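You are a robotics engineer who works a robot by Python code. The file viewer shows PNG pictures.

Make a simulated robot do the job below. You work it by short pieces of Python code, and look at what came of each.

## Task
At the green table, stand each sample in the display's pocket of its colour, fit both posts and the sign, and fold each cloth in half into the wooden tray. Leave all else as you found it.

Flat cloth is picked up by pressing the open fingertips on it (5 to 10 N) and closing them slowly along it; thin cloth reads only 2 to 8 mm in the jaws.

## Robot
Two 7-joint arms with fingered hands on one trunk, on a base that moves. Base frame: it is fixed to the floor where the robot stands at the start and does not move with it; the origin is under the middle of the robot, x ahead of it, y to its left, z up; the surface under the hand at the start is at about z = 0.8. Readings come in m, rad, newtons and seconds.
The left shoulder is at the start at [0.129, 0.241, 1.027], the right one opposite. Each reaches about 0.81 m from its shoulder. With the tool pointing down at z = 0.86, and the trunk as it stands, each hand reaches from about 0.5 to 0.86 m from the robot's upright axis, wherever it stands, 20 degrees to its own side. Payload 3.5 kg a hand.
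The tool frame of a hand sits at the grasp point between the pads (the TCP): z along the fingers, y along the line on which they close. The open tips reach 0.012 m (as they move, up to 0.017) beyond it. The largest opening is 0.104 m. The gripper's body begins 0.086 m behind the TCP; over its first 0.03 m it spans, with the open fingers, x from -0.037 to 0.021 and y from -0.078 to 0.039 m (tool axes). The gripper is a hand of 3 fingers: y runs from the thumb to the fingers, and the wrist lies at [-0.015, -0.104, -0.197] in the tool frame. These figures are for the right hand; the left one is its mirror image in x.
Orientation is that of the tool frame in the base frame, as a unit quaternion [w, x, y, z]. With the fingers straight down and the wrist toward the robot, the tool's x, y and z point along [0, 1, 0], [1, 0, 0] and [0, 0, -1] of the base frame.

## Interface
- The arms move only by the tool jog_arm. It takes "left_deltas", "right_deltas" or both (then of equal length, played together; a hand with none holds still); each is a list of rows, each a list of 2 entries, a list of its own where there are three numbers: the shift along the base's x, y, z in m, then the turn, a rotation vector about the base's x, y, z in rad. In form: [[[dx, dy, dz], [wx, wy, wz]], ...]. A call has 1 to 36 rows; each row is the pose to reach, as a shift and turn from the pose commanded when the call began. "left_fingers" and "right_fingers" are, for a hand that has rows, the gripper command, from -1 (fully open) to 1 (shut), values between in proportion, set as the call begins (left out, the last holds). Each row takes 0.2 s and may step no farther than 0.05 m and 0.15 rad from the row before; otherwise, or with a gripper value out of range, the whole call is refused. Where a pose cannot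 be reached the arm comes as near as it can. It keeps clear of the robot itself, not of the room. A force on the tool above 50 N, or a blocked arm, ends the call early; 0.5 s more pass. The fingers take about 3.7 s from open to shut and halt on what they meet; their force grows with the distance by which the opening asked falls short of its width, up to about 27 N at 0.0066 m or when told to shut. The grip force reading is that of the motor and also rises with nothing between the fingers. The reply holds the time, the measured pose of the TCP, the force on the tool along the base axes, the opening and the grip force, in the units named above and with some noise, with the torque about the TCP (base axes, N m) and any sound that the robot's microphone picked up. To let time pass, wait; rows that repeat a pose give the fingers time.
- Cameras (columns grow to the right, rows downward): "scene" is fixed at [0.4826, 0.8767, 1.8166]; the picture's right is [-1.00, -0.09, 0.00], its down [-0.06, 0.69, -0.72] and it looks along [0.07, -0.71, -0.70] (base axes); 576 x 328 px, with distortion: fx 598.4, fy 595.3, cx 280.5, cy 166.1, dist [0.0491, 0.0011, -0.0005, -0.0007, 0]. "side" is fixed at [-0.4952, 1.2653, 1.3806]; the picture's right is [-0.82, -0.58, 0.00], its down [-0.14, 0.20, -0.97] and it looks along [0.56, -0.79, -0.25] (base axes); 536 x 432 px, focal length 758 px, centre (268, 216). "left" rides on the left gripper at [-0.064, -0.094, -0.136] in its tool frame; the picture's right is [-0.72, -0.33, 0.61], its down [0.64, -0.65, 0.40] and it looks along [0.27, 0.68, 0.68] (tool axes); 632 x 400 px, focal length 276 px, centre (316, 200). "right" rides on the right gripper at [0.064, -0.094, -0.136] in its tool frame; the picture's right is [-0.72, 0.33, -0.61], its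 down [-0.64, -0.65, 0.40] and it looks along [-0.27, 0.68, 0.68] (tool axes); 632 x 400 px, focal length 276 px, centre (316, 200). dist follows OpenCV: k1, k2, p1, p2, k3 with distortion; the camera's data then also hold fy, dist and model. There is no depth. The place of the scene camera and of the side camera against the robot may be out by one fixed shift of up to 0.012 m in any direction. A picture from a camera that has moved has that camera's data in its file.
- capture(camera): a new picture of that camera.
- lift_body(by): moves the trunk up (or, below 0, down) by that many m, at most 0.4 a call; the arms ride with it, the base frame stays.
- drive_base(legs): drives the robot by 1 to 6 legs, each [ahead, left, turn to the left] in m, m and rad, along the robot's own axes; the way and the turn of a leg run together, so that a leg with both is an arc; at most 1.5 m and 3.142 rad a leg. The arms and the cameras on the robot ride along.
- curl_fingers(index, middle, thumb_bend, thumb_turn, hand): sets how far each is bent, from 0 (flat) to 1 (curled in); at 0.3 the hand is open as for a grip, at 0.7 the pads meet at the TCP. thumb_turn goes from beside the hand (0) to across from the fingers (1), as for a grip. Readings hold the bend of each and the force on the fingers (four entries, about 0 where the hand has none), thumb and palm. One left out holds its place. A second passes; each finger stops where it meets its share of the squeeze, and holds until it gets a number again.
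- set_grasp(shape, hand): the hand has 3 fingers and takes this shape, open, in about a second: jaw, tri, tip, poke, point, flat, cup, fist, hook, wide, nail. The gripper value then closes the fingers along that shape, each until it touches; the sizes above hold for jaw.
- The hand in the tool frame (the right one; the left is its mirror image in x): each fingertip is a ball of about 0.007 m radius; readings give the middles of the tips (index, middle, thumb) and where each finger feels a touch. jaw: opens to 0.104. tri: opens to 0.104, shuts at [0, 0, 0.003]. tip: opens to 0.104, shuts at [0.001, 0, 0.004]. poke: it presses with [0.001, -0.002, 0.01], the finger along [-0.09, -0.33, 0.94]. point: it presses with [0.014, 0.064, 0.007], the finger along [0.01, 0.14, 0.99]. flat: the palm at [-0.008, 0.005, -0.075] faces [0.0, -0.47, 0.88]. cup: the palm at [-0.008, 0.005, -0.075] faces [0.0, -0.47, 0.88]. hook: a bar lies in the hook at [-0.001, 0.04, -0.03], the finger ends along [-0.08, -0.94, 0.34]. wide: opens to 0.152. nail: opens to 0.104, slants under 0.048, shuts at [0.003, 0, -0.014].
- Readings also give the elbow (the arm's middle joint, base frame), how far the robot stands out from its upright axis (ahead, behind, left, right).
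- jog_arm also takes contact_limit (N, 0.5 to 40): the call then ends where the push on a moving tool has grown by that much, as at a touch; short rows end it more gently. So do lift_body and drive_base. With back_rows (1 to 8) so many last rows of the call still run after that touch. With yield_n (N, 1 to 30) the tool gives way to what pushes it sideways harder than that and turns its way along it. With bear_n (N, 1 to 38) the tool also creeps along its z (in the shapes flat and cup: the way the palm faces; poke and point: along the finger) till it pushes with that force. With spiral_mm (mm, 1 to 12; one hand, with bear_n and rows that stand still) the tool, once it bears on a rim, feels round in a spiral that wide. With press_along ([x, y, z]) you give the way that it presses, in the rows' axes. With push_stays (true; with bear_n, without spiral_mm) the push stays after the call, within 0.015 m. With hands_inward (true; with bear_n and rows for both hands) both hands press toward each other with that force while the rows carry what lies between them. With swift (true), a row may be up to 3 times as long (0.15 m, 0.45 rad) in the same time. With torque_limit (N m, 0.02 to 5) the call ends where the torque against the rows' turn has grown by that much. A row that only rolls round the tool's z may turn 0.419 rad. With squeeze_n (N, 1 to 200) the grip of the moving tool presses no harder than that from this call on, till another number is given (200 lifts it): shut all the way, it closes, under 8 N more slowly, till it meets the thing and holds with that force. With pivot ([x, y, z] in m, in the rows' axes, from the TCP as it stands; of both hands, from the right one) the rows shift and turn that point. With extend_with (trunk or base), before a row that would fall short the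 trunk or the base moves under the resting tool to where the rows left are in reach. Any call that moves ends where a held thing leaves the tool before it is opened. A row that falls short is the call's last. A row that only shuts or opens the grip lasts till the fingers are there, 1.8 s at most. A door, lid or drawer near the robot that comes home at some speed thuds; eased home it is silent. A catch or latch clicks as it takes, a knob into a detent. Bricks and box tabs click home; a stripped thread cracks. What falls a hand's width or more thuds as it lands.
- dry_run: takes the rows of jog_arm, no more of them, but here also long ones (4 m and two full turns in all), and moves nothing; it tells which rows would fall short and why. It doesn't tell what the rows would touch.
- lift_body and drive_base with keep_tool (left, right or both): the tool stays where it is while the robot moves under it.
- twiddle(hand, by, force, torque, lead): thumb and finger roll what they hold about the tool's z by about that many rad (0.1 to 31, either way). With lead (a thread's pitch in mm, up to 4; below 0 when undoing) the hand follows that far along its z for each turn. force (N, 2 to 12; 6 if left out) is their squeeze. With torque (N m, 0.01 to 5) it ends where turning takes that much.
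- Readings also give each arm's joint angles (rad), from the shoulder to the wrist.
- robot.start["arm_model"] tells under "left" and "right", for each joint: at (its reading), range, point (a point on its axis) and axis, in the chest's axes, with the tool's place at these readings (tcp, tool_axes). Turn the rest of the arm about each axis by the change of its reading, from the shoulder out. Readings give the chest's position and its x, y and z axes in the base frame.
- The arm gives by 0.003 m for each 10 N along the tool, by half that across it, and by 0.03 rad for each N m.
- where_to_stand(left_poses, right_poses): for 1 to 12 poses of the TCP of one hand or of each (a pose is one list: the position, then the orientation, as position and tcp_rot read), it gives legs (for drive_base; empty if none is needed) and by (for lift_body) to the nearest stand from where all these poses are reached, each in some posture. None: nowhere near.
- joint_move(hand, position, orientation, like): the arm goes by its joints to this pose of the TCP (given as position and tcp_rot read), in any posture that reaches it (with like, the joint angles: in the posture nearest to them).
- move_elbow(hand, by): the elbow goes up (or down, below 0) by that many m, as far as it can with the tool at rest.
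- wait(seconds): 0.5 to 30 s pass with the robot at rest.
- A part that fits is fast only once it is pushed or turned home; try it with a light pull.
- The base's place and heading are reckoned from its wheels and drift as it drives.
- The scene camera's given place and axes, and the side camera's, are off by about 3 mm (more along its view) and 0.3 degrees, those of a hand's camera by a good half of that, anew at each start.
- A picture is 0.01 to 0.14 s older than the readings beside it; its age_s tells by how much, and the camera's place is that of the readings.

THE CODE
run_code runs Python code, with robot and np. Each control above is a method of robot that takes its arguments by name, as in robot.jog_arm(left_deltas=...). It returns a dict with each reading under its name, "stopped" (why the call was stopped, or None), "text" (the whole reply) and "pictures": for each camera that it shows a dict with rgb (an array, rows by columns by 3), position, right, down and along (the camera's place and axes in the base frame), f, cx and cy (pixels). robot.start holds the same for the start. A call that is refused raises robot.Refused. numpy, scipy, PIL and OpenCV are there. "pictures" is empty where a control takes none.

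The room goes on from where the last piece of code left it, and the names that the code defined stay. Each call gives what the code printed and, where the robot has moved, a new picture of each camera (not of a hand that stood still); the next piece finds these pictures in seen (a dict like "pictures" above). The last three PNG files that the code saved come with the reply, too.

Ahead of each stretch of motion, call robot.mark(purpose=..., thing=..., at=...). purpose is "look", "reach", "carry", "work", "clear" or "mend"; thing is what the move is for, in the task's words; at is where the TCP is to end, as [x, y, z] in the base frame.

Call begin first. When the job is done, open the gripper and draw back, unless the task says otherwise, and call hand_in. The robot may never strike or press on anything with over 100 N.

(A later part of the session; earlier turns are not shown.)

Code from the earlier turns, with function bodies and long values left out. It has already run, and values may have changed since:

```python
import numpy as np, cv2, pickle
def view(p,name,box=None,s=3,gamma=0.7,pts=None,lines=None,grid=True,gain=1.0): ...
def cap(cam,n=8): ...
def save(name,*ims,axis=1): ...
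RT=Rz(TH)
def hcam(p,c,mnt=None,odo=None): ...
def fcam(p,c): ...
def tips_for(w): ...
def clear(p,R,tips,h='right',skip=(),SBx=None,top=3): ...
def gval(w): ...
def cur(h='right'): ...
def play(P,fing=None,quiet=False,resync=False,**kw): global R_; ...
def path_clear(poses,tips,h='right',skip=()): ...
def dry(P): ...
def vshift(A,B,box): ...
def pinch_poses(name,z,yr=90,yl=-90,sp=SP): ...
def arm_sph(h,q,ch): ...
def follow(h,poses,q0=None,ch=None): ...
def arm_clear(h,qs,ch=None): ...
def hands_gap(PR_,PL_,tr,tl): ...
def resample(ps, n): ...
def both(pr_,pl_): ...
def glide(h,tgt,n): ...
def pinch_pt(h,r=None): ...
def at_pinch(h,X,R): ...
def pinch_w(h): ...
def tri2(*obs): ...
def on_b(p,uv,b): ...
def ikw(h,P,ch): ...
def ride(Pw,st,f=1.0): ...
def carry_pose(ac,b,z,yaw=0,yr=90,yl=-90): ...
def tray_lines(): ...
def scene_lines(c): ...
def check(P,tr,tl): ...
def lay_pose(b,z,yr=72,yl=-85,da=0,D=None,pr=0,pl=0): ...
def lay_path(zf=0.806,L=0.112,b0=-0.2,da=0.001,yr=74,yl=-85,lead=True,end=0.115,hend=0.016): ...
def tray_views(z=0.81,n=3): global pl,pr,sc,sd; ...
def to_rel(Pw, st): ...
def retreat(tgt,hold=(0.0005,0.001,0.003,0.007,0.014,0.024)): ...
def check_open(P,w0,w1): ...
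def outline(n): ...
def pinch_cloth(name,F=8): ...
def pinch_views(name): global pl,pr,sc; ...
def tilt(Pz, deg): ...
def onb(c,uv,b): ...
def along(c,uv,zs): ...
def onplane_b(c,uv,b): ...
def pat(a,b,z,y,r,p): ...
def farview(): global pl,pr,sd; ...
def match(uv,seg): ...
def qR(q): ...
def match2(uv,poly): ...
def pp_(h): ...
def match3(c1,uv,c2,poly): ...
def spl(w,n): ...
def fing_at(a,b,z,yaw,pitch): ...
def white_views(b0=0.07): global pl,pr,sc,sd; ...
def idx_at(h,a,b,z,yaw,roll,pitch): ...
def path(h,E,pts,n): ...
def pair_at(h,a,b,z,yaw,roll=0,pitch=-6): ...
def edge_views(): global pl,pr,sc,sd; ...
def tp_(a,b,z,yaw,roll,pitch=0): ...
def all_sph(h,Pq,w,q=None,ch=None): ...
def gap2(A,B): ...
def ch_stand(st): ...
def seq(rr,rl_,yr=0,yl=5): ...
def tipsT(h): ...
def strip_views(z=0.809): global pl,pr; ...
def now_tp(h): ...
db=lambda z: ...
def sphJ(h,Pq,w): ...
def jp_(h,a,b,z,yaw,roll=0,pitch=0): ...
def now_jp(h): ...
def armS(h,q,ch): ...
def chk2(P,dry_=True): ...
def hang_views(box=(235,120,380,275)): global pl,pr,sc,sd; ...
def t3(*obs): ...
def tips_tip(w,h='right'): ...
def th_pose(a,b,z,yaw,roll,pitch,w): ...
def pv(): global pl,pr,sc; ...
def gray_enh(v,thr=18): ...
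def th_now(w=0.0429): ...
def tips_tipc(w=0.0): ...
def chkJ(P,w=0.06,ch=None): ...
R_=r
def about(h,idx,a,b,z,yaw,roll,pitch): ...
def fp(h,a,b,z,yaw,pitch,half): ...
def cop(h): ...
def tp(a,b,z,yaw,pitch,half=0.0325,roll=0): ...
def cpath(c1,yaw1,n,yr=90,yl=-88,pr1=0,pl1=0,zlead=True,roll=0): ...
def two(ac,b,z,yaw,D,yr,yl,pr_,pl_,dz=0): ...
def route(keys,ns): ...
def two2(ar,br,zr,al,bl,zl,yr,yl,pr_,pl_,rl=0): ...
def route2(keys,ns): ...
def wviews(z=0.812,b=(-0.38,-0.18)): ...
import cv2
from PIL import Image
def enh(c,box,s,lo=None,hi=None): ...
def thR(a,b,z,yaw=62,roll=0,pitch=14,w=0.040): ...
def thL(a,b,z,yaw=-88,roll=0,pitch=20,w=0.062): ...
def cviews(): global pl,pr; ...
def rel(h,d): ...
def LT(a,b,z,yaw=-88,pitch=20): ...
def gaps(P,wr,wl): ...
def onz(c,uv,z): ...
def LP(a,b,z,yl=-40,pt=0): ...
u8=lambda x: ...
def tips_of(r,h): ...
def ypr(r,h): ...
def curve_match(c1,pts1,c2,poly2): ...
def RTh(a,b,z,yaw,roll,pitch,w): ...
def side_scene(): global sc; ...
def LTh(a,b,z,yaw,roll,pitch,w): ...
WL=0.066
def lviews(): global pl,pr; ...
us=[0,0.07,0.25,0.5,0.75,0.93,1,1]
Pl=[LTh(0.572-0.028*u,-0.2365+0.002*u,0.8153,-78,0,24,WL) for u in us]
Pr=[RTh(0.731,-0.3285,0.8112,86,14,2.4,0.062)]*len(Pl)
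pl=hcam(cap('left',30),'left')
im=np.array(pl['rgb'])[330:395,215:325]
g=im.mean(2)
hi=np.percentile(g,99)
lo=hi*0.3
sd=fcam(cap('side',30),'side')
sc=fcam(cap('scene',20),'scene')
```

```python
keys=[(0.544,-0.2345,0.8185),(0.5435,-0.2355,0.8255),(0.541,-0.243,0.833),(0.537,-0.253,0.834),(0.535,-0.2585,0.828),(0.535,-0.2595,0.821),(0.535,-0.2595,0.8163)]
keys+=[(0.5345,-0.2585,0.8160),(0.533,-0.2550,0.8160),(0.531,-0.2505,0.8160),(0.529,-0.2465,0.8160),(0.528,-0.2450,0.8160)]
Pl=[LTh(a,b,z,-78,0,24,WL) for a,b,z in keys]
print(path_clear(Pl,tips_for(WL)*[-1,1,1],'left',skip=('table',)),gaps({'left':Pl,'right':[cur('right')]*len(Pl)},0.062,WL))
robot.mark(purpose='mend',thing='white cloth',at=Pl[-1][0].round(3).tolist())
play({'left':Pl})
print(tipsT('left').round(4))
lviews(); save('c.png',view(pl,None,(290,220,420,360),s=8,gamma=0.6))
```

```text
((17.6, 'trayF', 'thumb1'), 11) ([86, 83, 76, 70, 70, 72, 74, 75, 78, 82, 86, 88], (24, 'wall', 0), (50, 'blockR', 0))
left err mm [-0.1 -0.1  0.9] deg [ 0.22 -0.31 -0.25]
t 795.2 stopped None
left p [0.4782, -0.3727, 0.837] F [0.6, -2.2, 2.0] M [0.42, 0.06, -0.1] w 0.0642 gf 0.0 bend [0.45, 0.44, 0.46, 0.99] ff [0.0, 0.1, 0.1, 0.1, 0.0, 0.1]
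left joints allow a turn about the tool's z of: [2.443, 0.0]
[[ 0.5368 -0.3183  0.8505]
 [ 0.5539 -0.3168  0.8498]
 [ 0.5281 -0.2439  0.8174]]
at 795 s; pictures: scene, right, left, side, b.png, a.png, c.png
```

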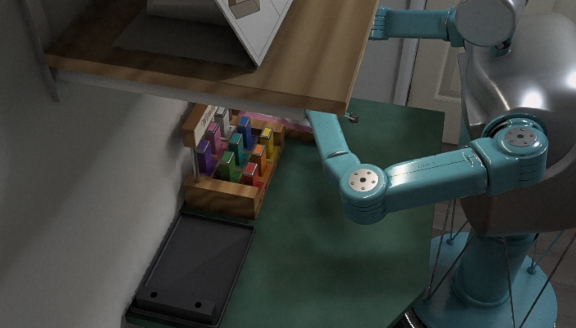

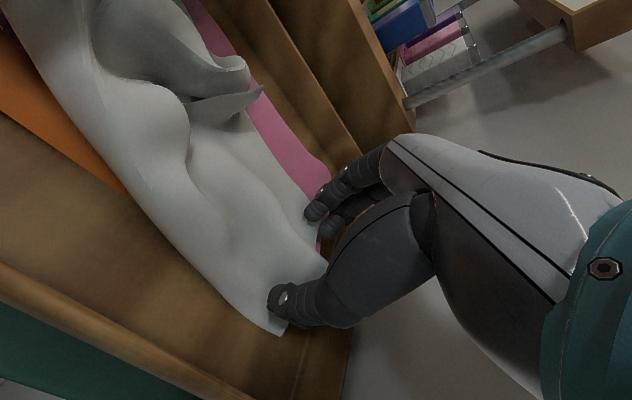

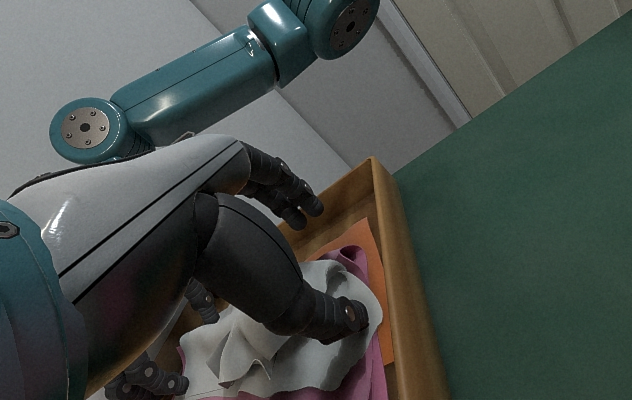

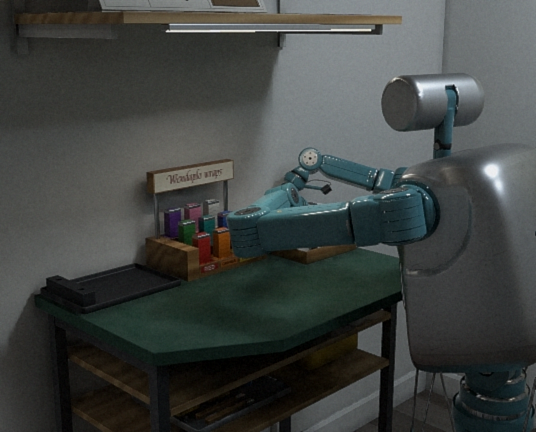

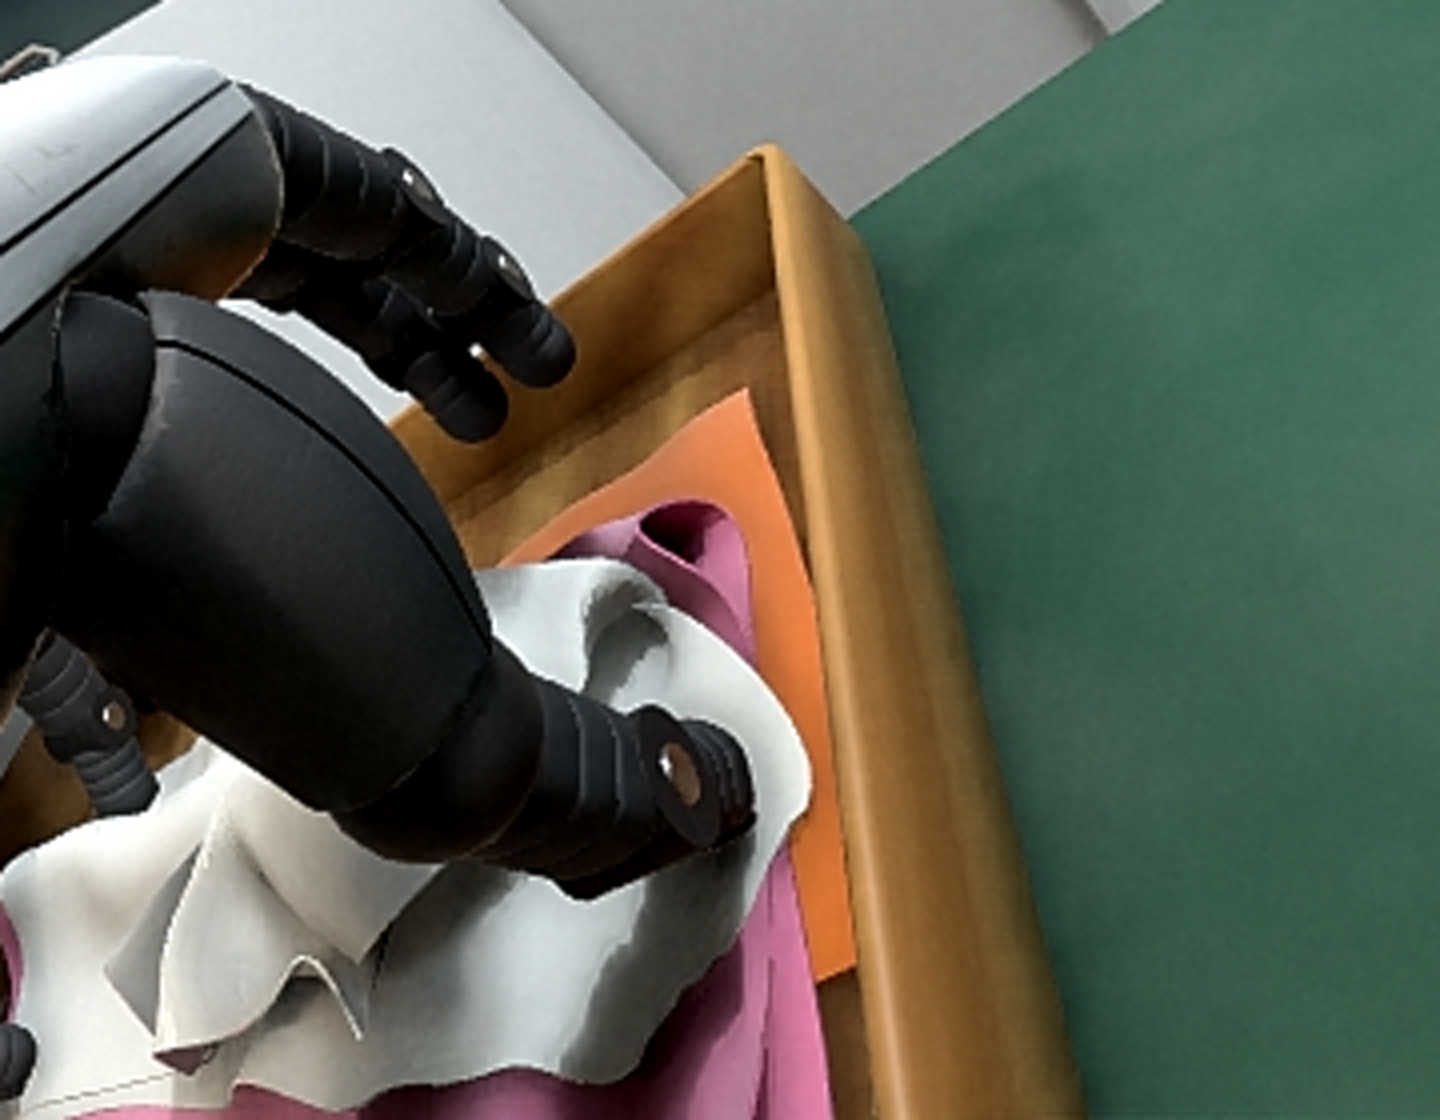

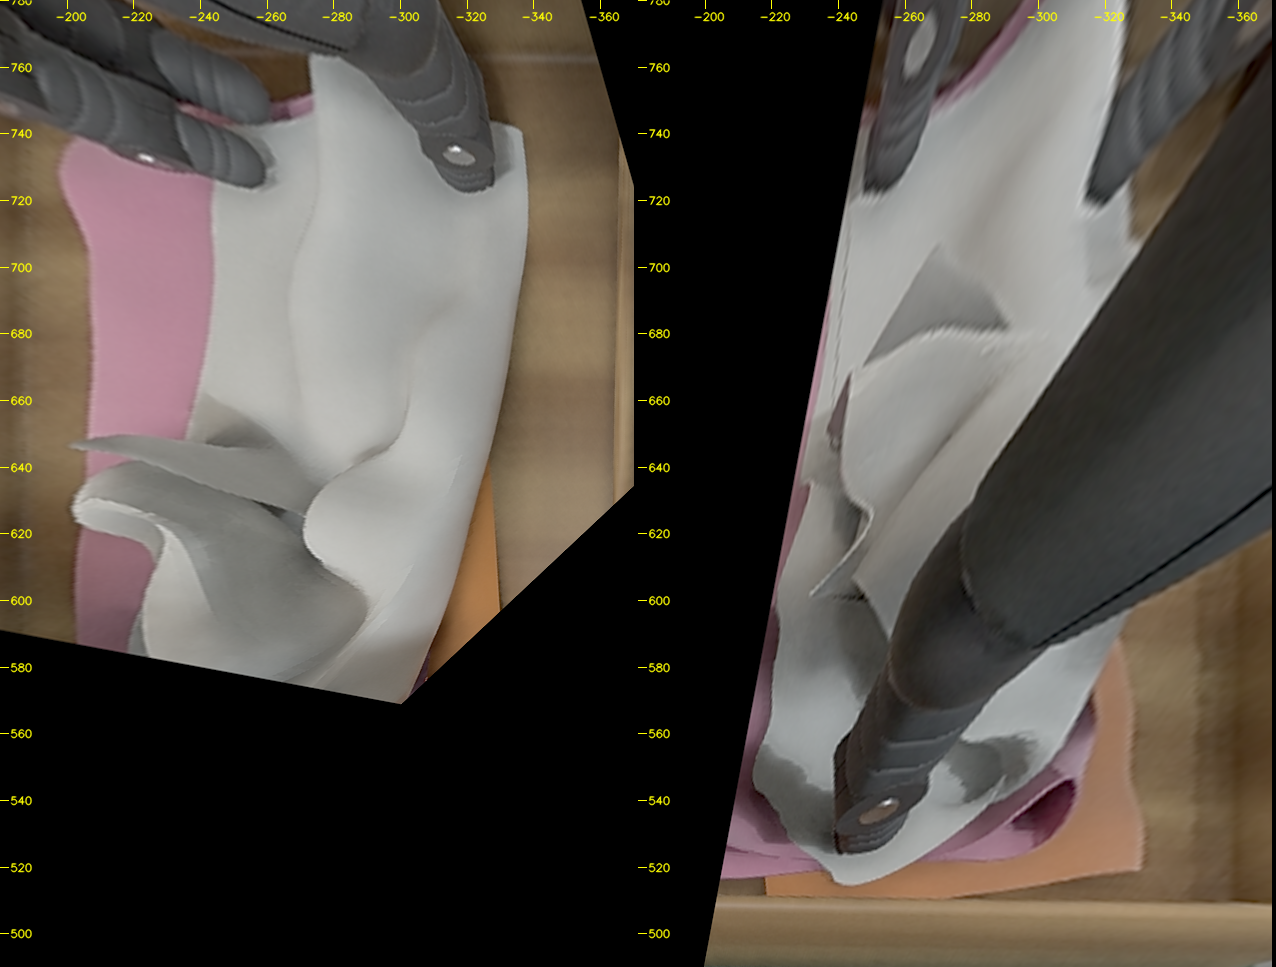

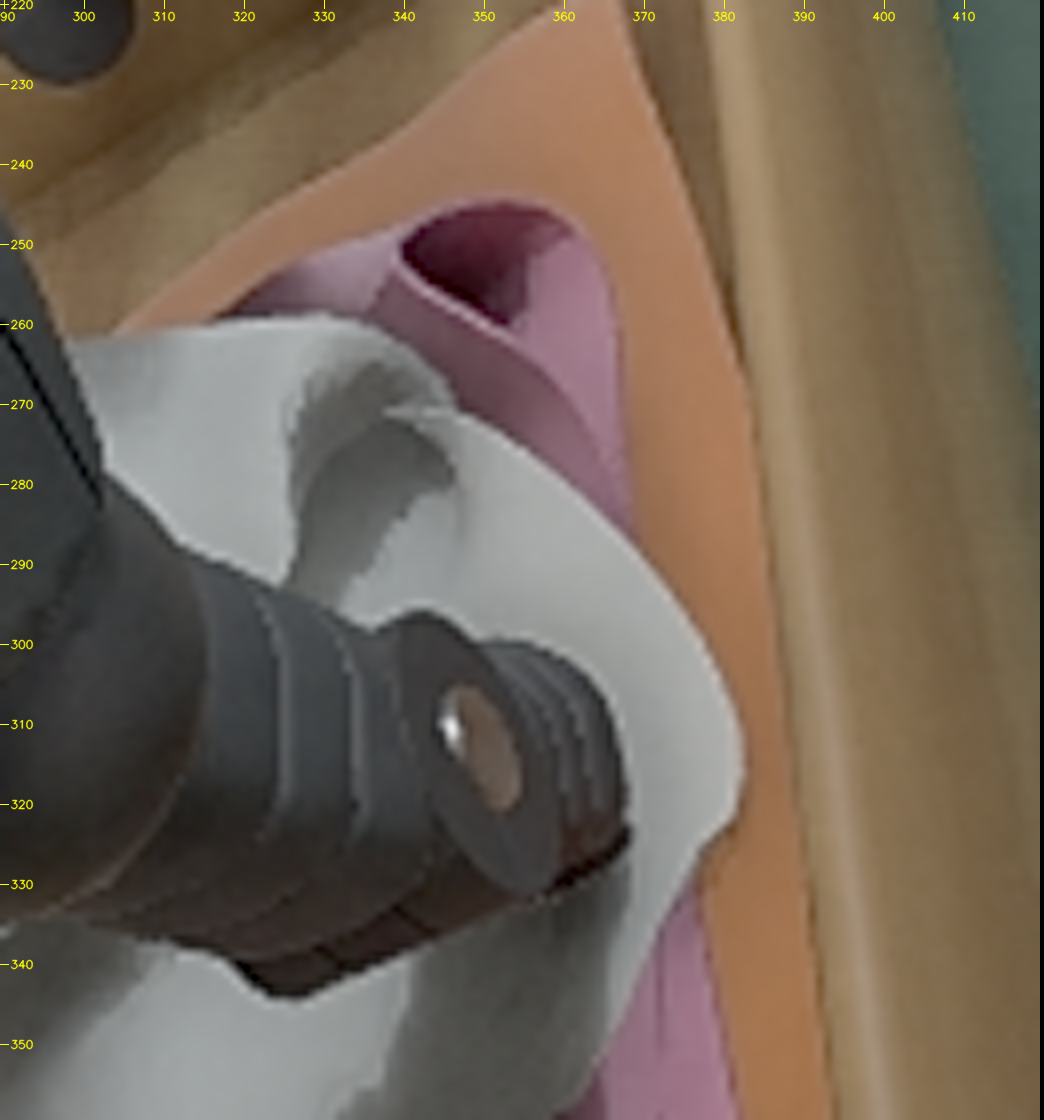

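```python
print(tipsT('right').round(4),R_['right_bend'],R_['right_wrist_force'],R_['right_grip_width'])
us=[0.05,0.2,0.42,0.66,0.86,0.97,1]
Pl=[LTh(0.528-0.005*u,-0.245+0.022*u,0.8160,-78-4*u,0,24-4*u,WL) for u in us]
Pr=[RTh(0.731,-0.3285,0.8122,86,14,2.4,0.062)]*len(Pl)
print(path_clear(Pl,tips_for(WL)*[-1,1,1],'left',skip=('table',)),arm_clear('left',follow('left',Pl)))
robot.mark(purpose='mend',thing='white cloth',at=Pl[-1][0].round(3).tolist())
play({'left':Pl,'right':Pr})
print(tipsT('left').round(4),tipsT('right').round(4))
lviews(); save('c.png',view(pl,None,(290,220,420,360),s=8,gamma=0.6))
```

```text
[[ 0.7298 -0.2539  0.815 ]
 [ 0.7457 -0.26    0.8192]
 [ 0.7305 -0.3207  0.814 ]] [0.48, 0.52, 0.52, 1.0] [1.0, 0.9, 4.1] 0.0492
((13.8, 'trayF', 'thumb1'), 6) (59, 'blockR', 0)
left err mm [-0.4 -0.4  1.1] deg [-0.06 -0.04 -0.29]
right err mm [-0.5  0.1  1.4] deg [-0.   -0.4  -0.26]
t 797.1 stopped None
left p [0.4743, -0.3518, 0.8347] F [0.0, -1.9, 1.4] M [0.36, 0.0, -0.06] w 0.0651 gf 0.0 bend [0.45, 0.44, 0.45, 0.99] ff [0.0, 0.1, 0.0, 0.0, 0.0, 0.0]
right p [0.67, -0.4169, 0.819] F [0.8, 0.5, 2.4] M [0.11, 0.06, 0.07] w 0.0489 gf 0.7 bend [0.49, 0.52, 0.52, 1.0] ff [0.0, 0.1, 0.1, 0.0, 0.1, 0.0]
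left joints allow a turn about the tool's z of: [2.443, -0.175] | right joints allow a turn about the tool's z of: [3.142, -0.524]
[[ 0.5268 -0.2992  0.8457]
 [ 0.544  -0.2988  0.8448]
 [ 0.5225 -0.2215  0.8175]] [[ 0.7299 -0.2546  0.8152]
 [ 0.7458 -0.2607  0.8194]
 [ 0.7305 -0.3214  0.8142]]
at 798 s; pictures: scene, left, side, b.png, a.png, c.png
```

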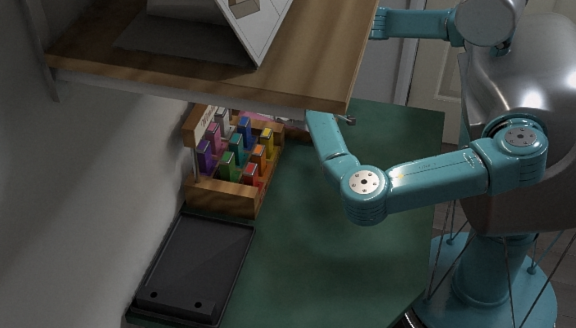

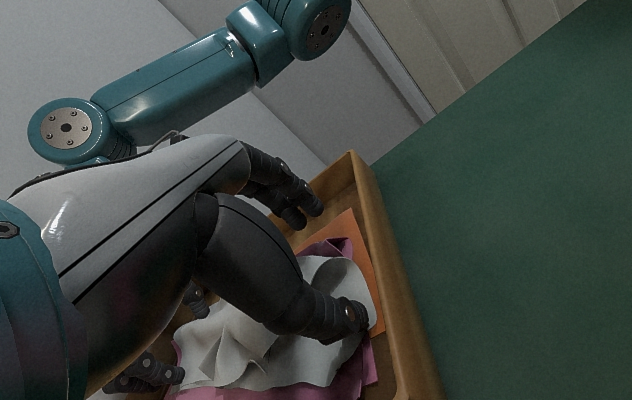

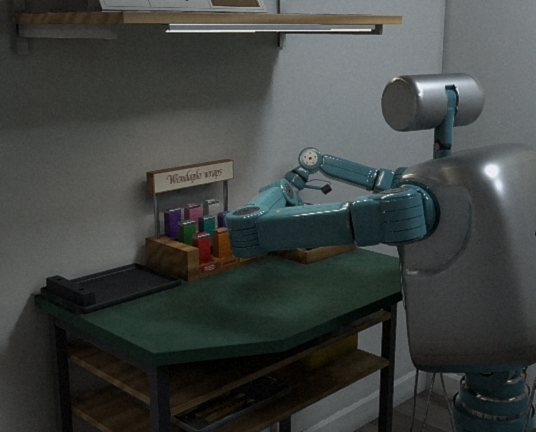

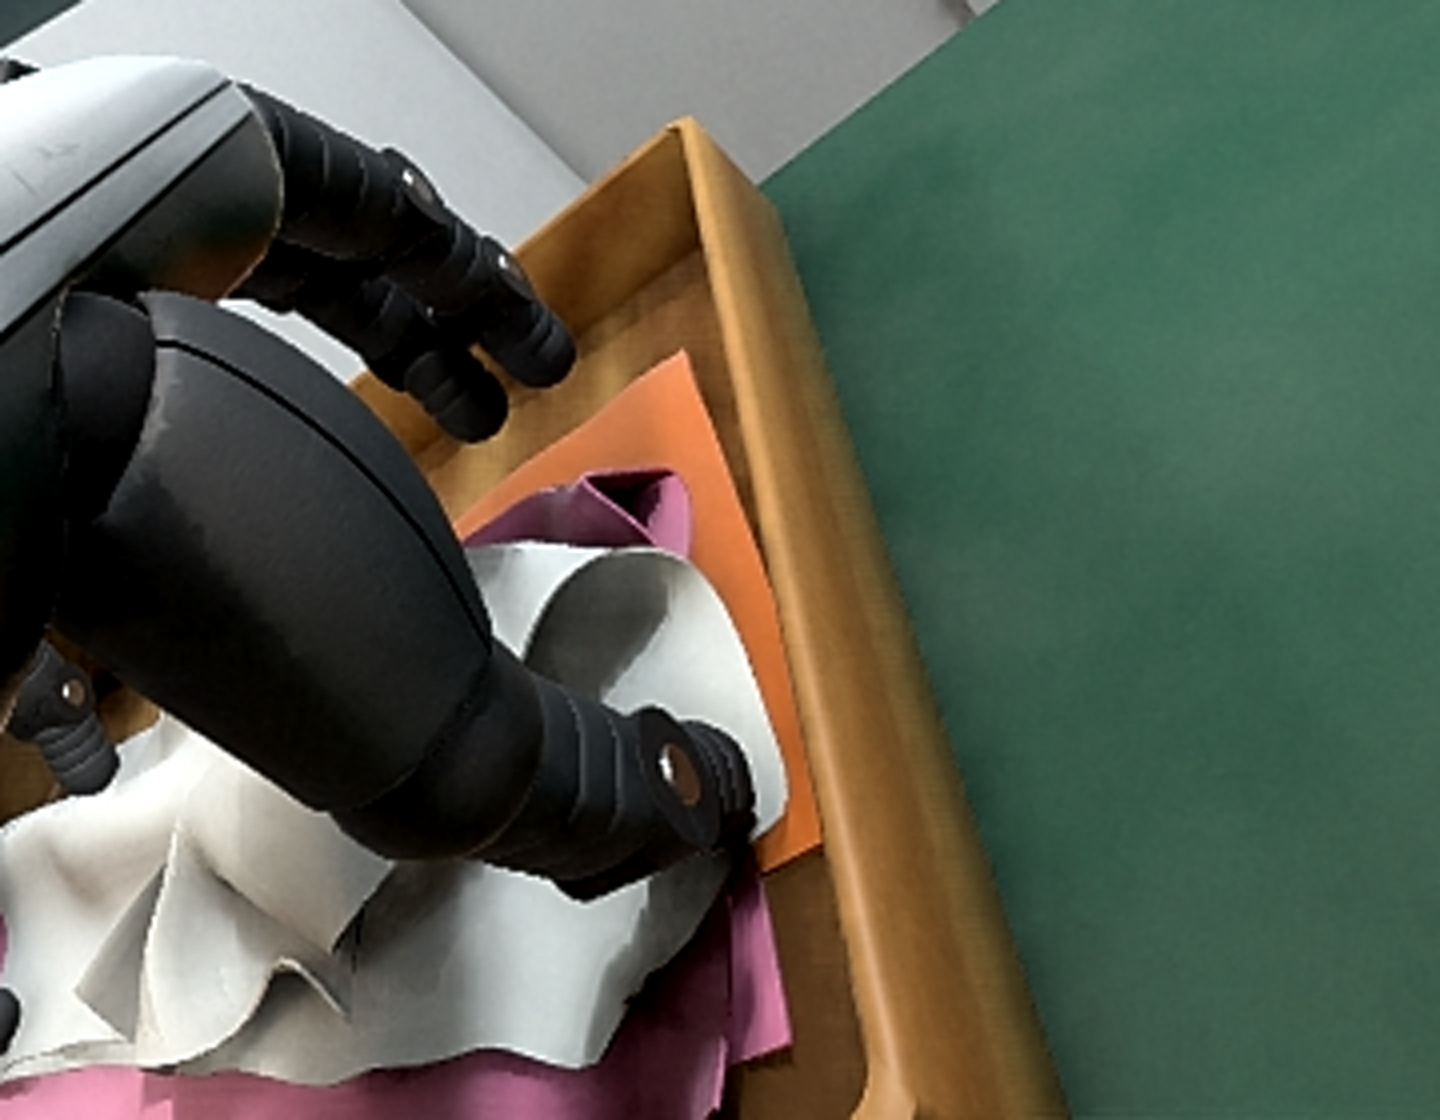

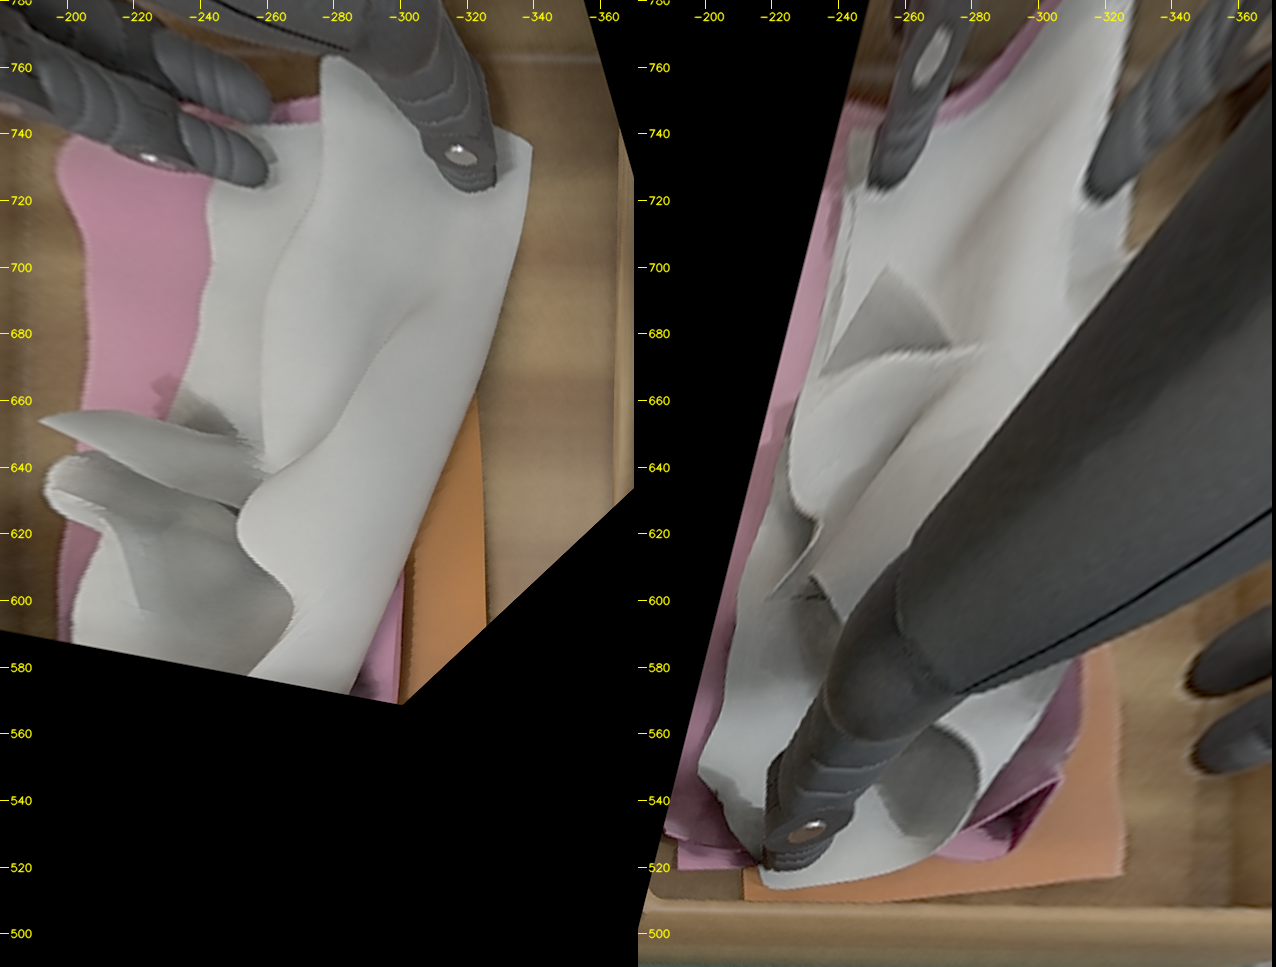

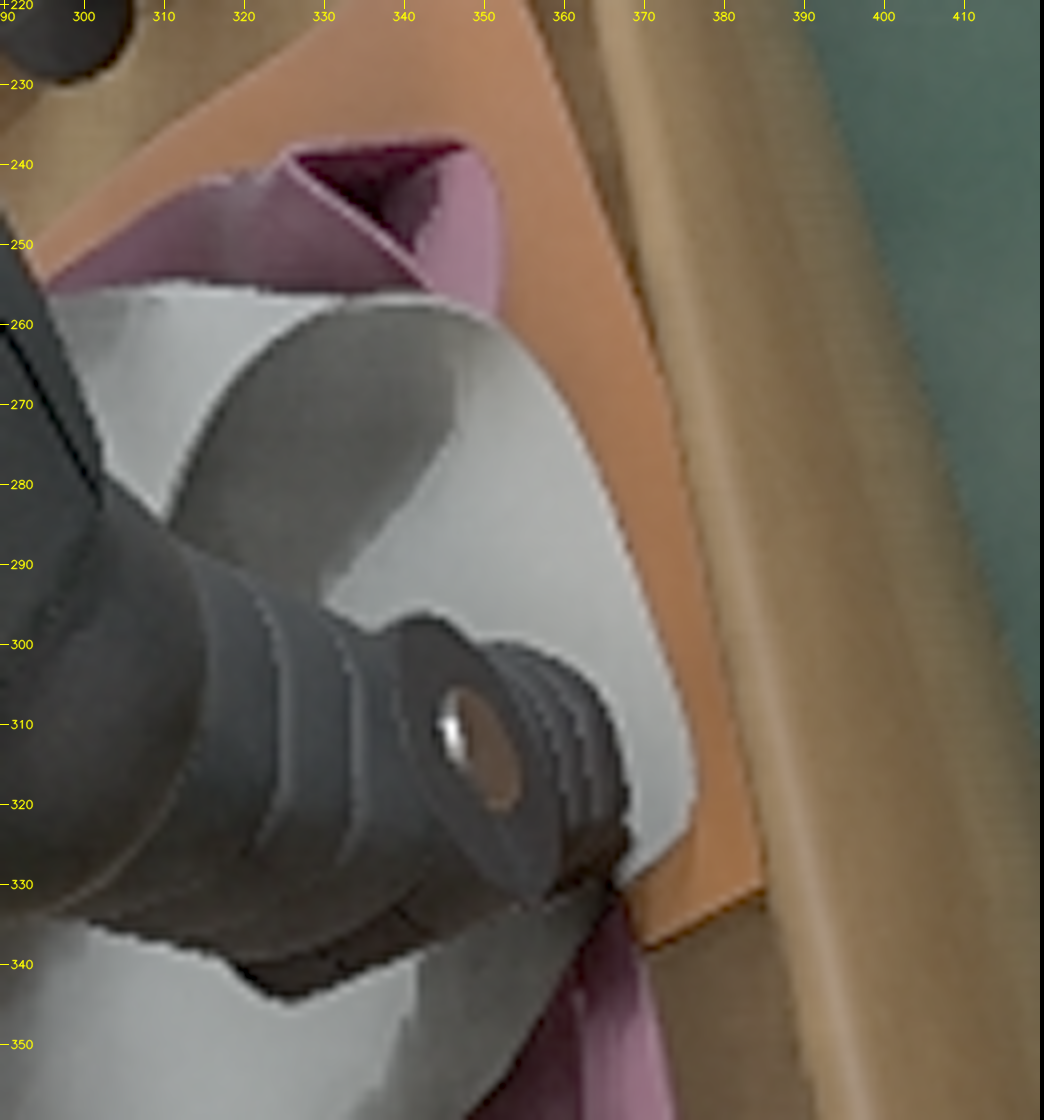

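```python
pl=hcam(cap('left',20),'left'); pr=hcam(cap('right',12),'right')
save('a.png',view(pl,None,(190,300,340,400),s=9,gamma=0.6))
save('b.png',view(pr,None,(100,0,310,170),s=6.5,gamma=0.6))
for uv in[(266.3,373.8),(251.3,360.5),(263.8,357.5),(278,336),(240,372),(220,385),(225,328)]:
    print(uv,[onz(pl,uv,z)[:2].tolist() for z in(0.812,0.820,0.828,0.836)])
print(np.array(pl['position'])@RT,np.array(pr['position'])@RT)
```

```text
(266.3, 373.8) [[0.6007, -0.2189], [0.5903, -0.2132], [0.5799, -0.2074], [0.5694, -0.2017]]
(251.3, 360.5) [[0.6203, -0.2336], [0.6085, -0.2268], [0.5968, -0.2201], [0.585, -0.2134]]
(263.8, 357.5) [[0.6061, -0.2309], [0.5953, -0.2243], [0.5845, -0.2178], [0.5737, -0.2112]]
(278, 336) [[0.5935, -0.2412], [0.5836, -0.234], [0.5736, -0.2267], [0.5637, -0.2195]]
(240, 372) [[0.6316, -0.2294], [0.6191, -0.2229], [0.6066, -0.2165], [0.594, -0.21]]
(220, 385) [[0.6546, -0.2274], [0.6405, -0.2211], [0.6265, -0.2147], [0.6124, -0.2084]]
(225, 328) [[0.6724, -0.2796], [0.6571, -0.2698], [0.6418, -0.2599], [0.6265, -0.2501]]
[ 0.4465 -0.1341  0.9302] [ 0.6297 -0.383   0.9305]
at 798 s; pictures: a.png, b.png
```

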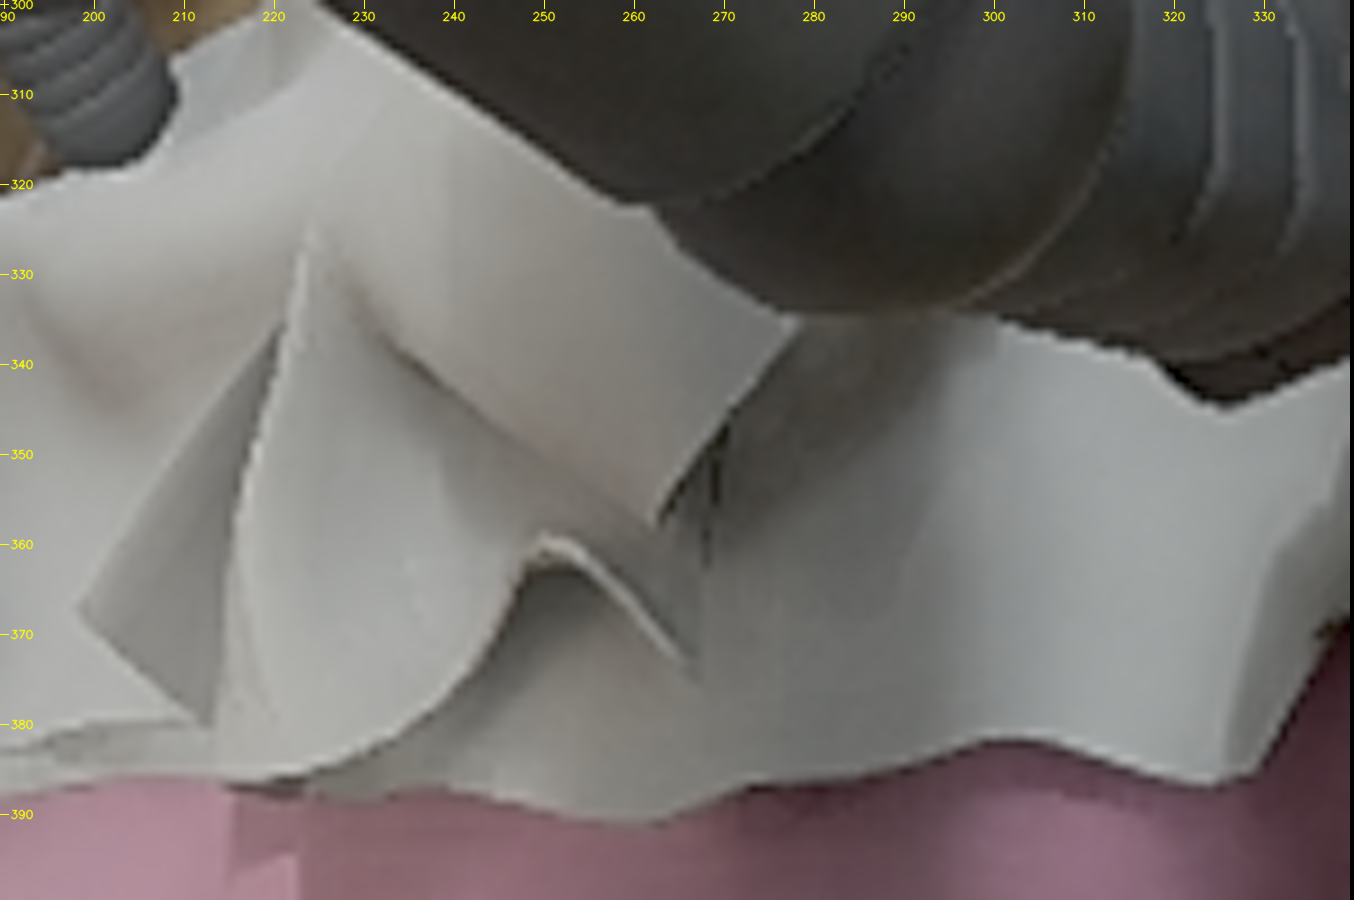

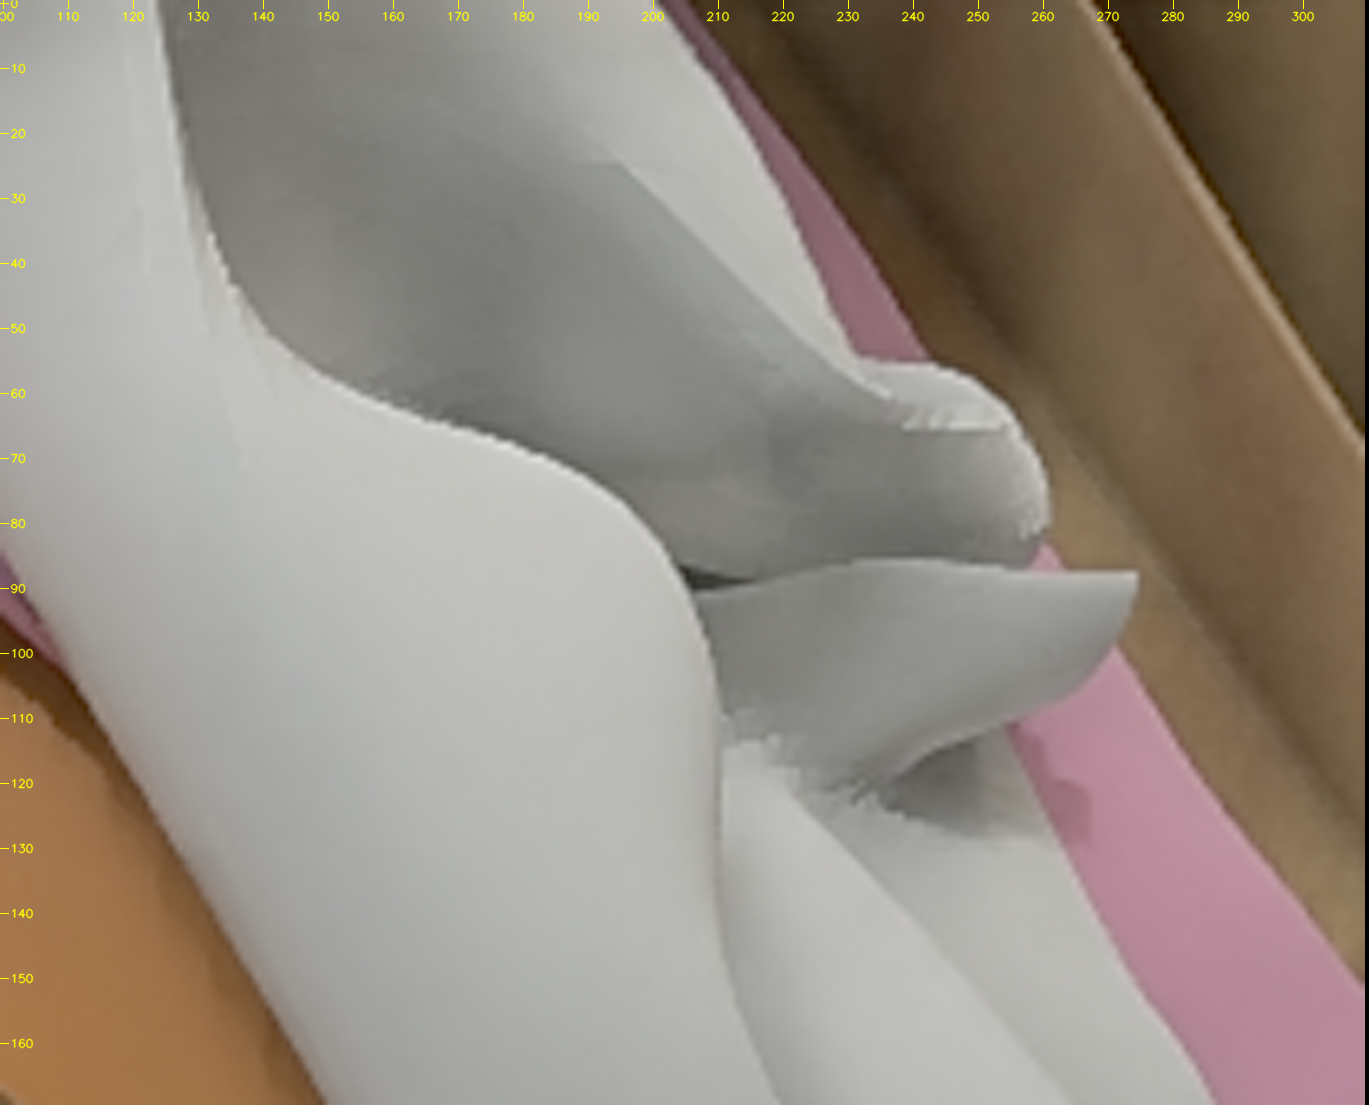

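```python
keys=np.array([(0.523,-0.223,0.8160,-82,20),(0.523,-0.223,0.8195,-82,20),(0.526,-0.222,0.829,-82,21),(0.542,-0.220,0.838,-81,22),(0.568,-0.218,0.840,-80,23),(0.589,-0.218,0.837,-79,23),(0.598,-0.2205,0.830,-78,23),(0.601,-0.2235,0.823,-78,23),(0.602,-0.2250,0.8185,-78,23),(0.602,-0.2252,0.8170,-78,23)])
Pl=[LTh(a,b,z,y,0,pt,WL) for a,b,z,y,pt in keys[1:]]; Pl+=[Pl[-1]]*2
Pr=[RTh(0.731,-0.3285,0.8119,86,14,2.4,0.062)]*len(Pl)
P={'left':Pl,'right':Pr}
print(path_clear(Pl,tips_for(WL)*[-1,1,1],'left',skip=('table',)),gaps(P,0.062,WL),dry(P))
print(clear(*Pl[-1],tips_for(WL)*[-1,1,1],'left',('table',),top=4))
```

```text
((14.3, 'trayF', 'thumb1'), 0) ([105, 101, 92, 80, 59, 48, 46, 46, 46, 46, 46], (24, 'wall', 0), (25, 'blockR', 8)) every row is in reach
[(28.1, 'trayL', 'thumb1'), (28.2, 'yellow', 'flange'), (28.3, 'blockR', 'flange'), (51.0, 'blue', 'flange')]
at 798 s; pictures: scene, side
```

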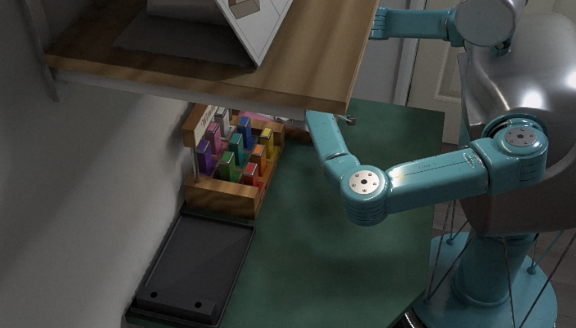

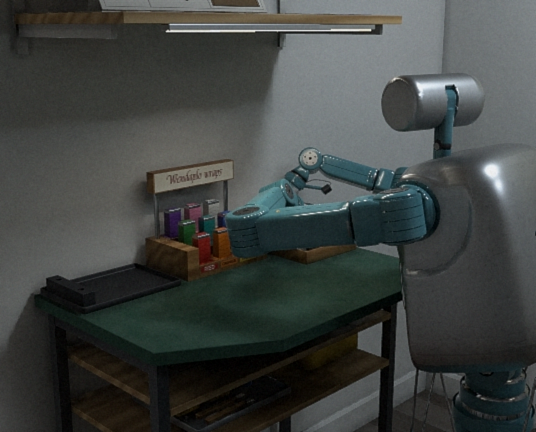

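```python
robot.mark(purpose='mend',thing='white cloth',at=Pl[-1][0].round(3).tolist())
play(P,{'right':gval(0.066)})
print(tipsT('left').round(4),tipsT('right').round(4),R_.get('left_mean force'),R_.get('right_mean force'))
lviews(); save('c.png',view(pl,None,(280,240,430,400),s=8,gamma=0.6))
```

```text
left err mm [-0.1 -0.2  0.8] deg [-0.07  0.03 -0.22]
right err mm [-0.6  0.1  1.4] deg [-0.01 -0.4  -0.15]
t 799.8 stopped None
left p [0.5545, -0.3664, 0.8373] F [0.4, -1.7, 1.6] M [0.39, 0.08, -0.07] w 0.0645 gf 0.0 bend [0.45, 0.44, 0.45, 0.99] ff [0.1, 0.1, 0.0, 0.0, 0.0, 0.0]
right p [0.6699, -0.4169, 0.8187] F [0.5, -0.4, 2.5] M [0.07, 0.07, 0.06] w 0.0675 gf 0.1 bend [0.44, 0.45, 0.44, 0.99] ff [0.0, 0.0, 0.1, 0.0, 0.0, 0.0]
left joints allow a turn about the tool's z of: [0.698, -0.349] | right joints allow a turn about the tool's z of: [1.745, -0.524]
[[ 0.611  -0.2991  0.8503]
 [ 0.6281 -0.2975  0.8495]
 [ 0.6016 -0.2242  0.8185]] [[ 0.7299 -0.2503  0.8156]
 [ 0.7462 -0.2511  0.819 ]
 [ 0.7301 -0.3306  0.8142]] [0.37, -1.66, 1.8] [0.45, -0.39, 2.39]
at 800 s; pictures: scene, right, left, side, b.png, a.png, c.png
```

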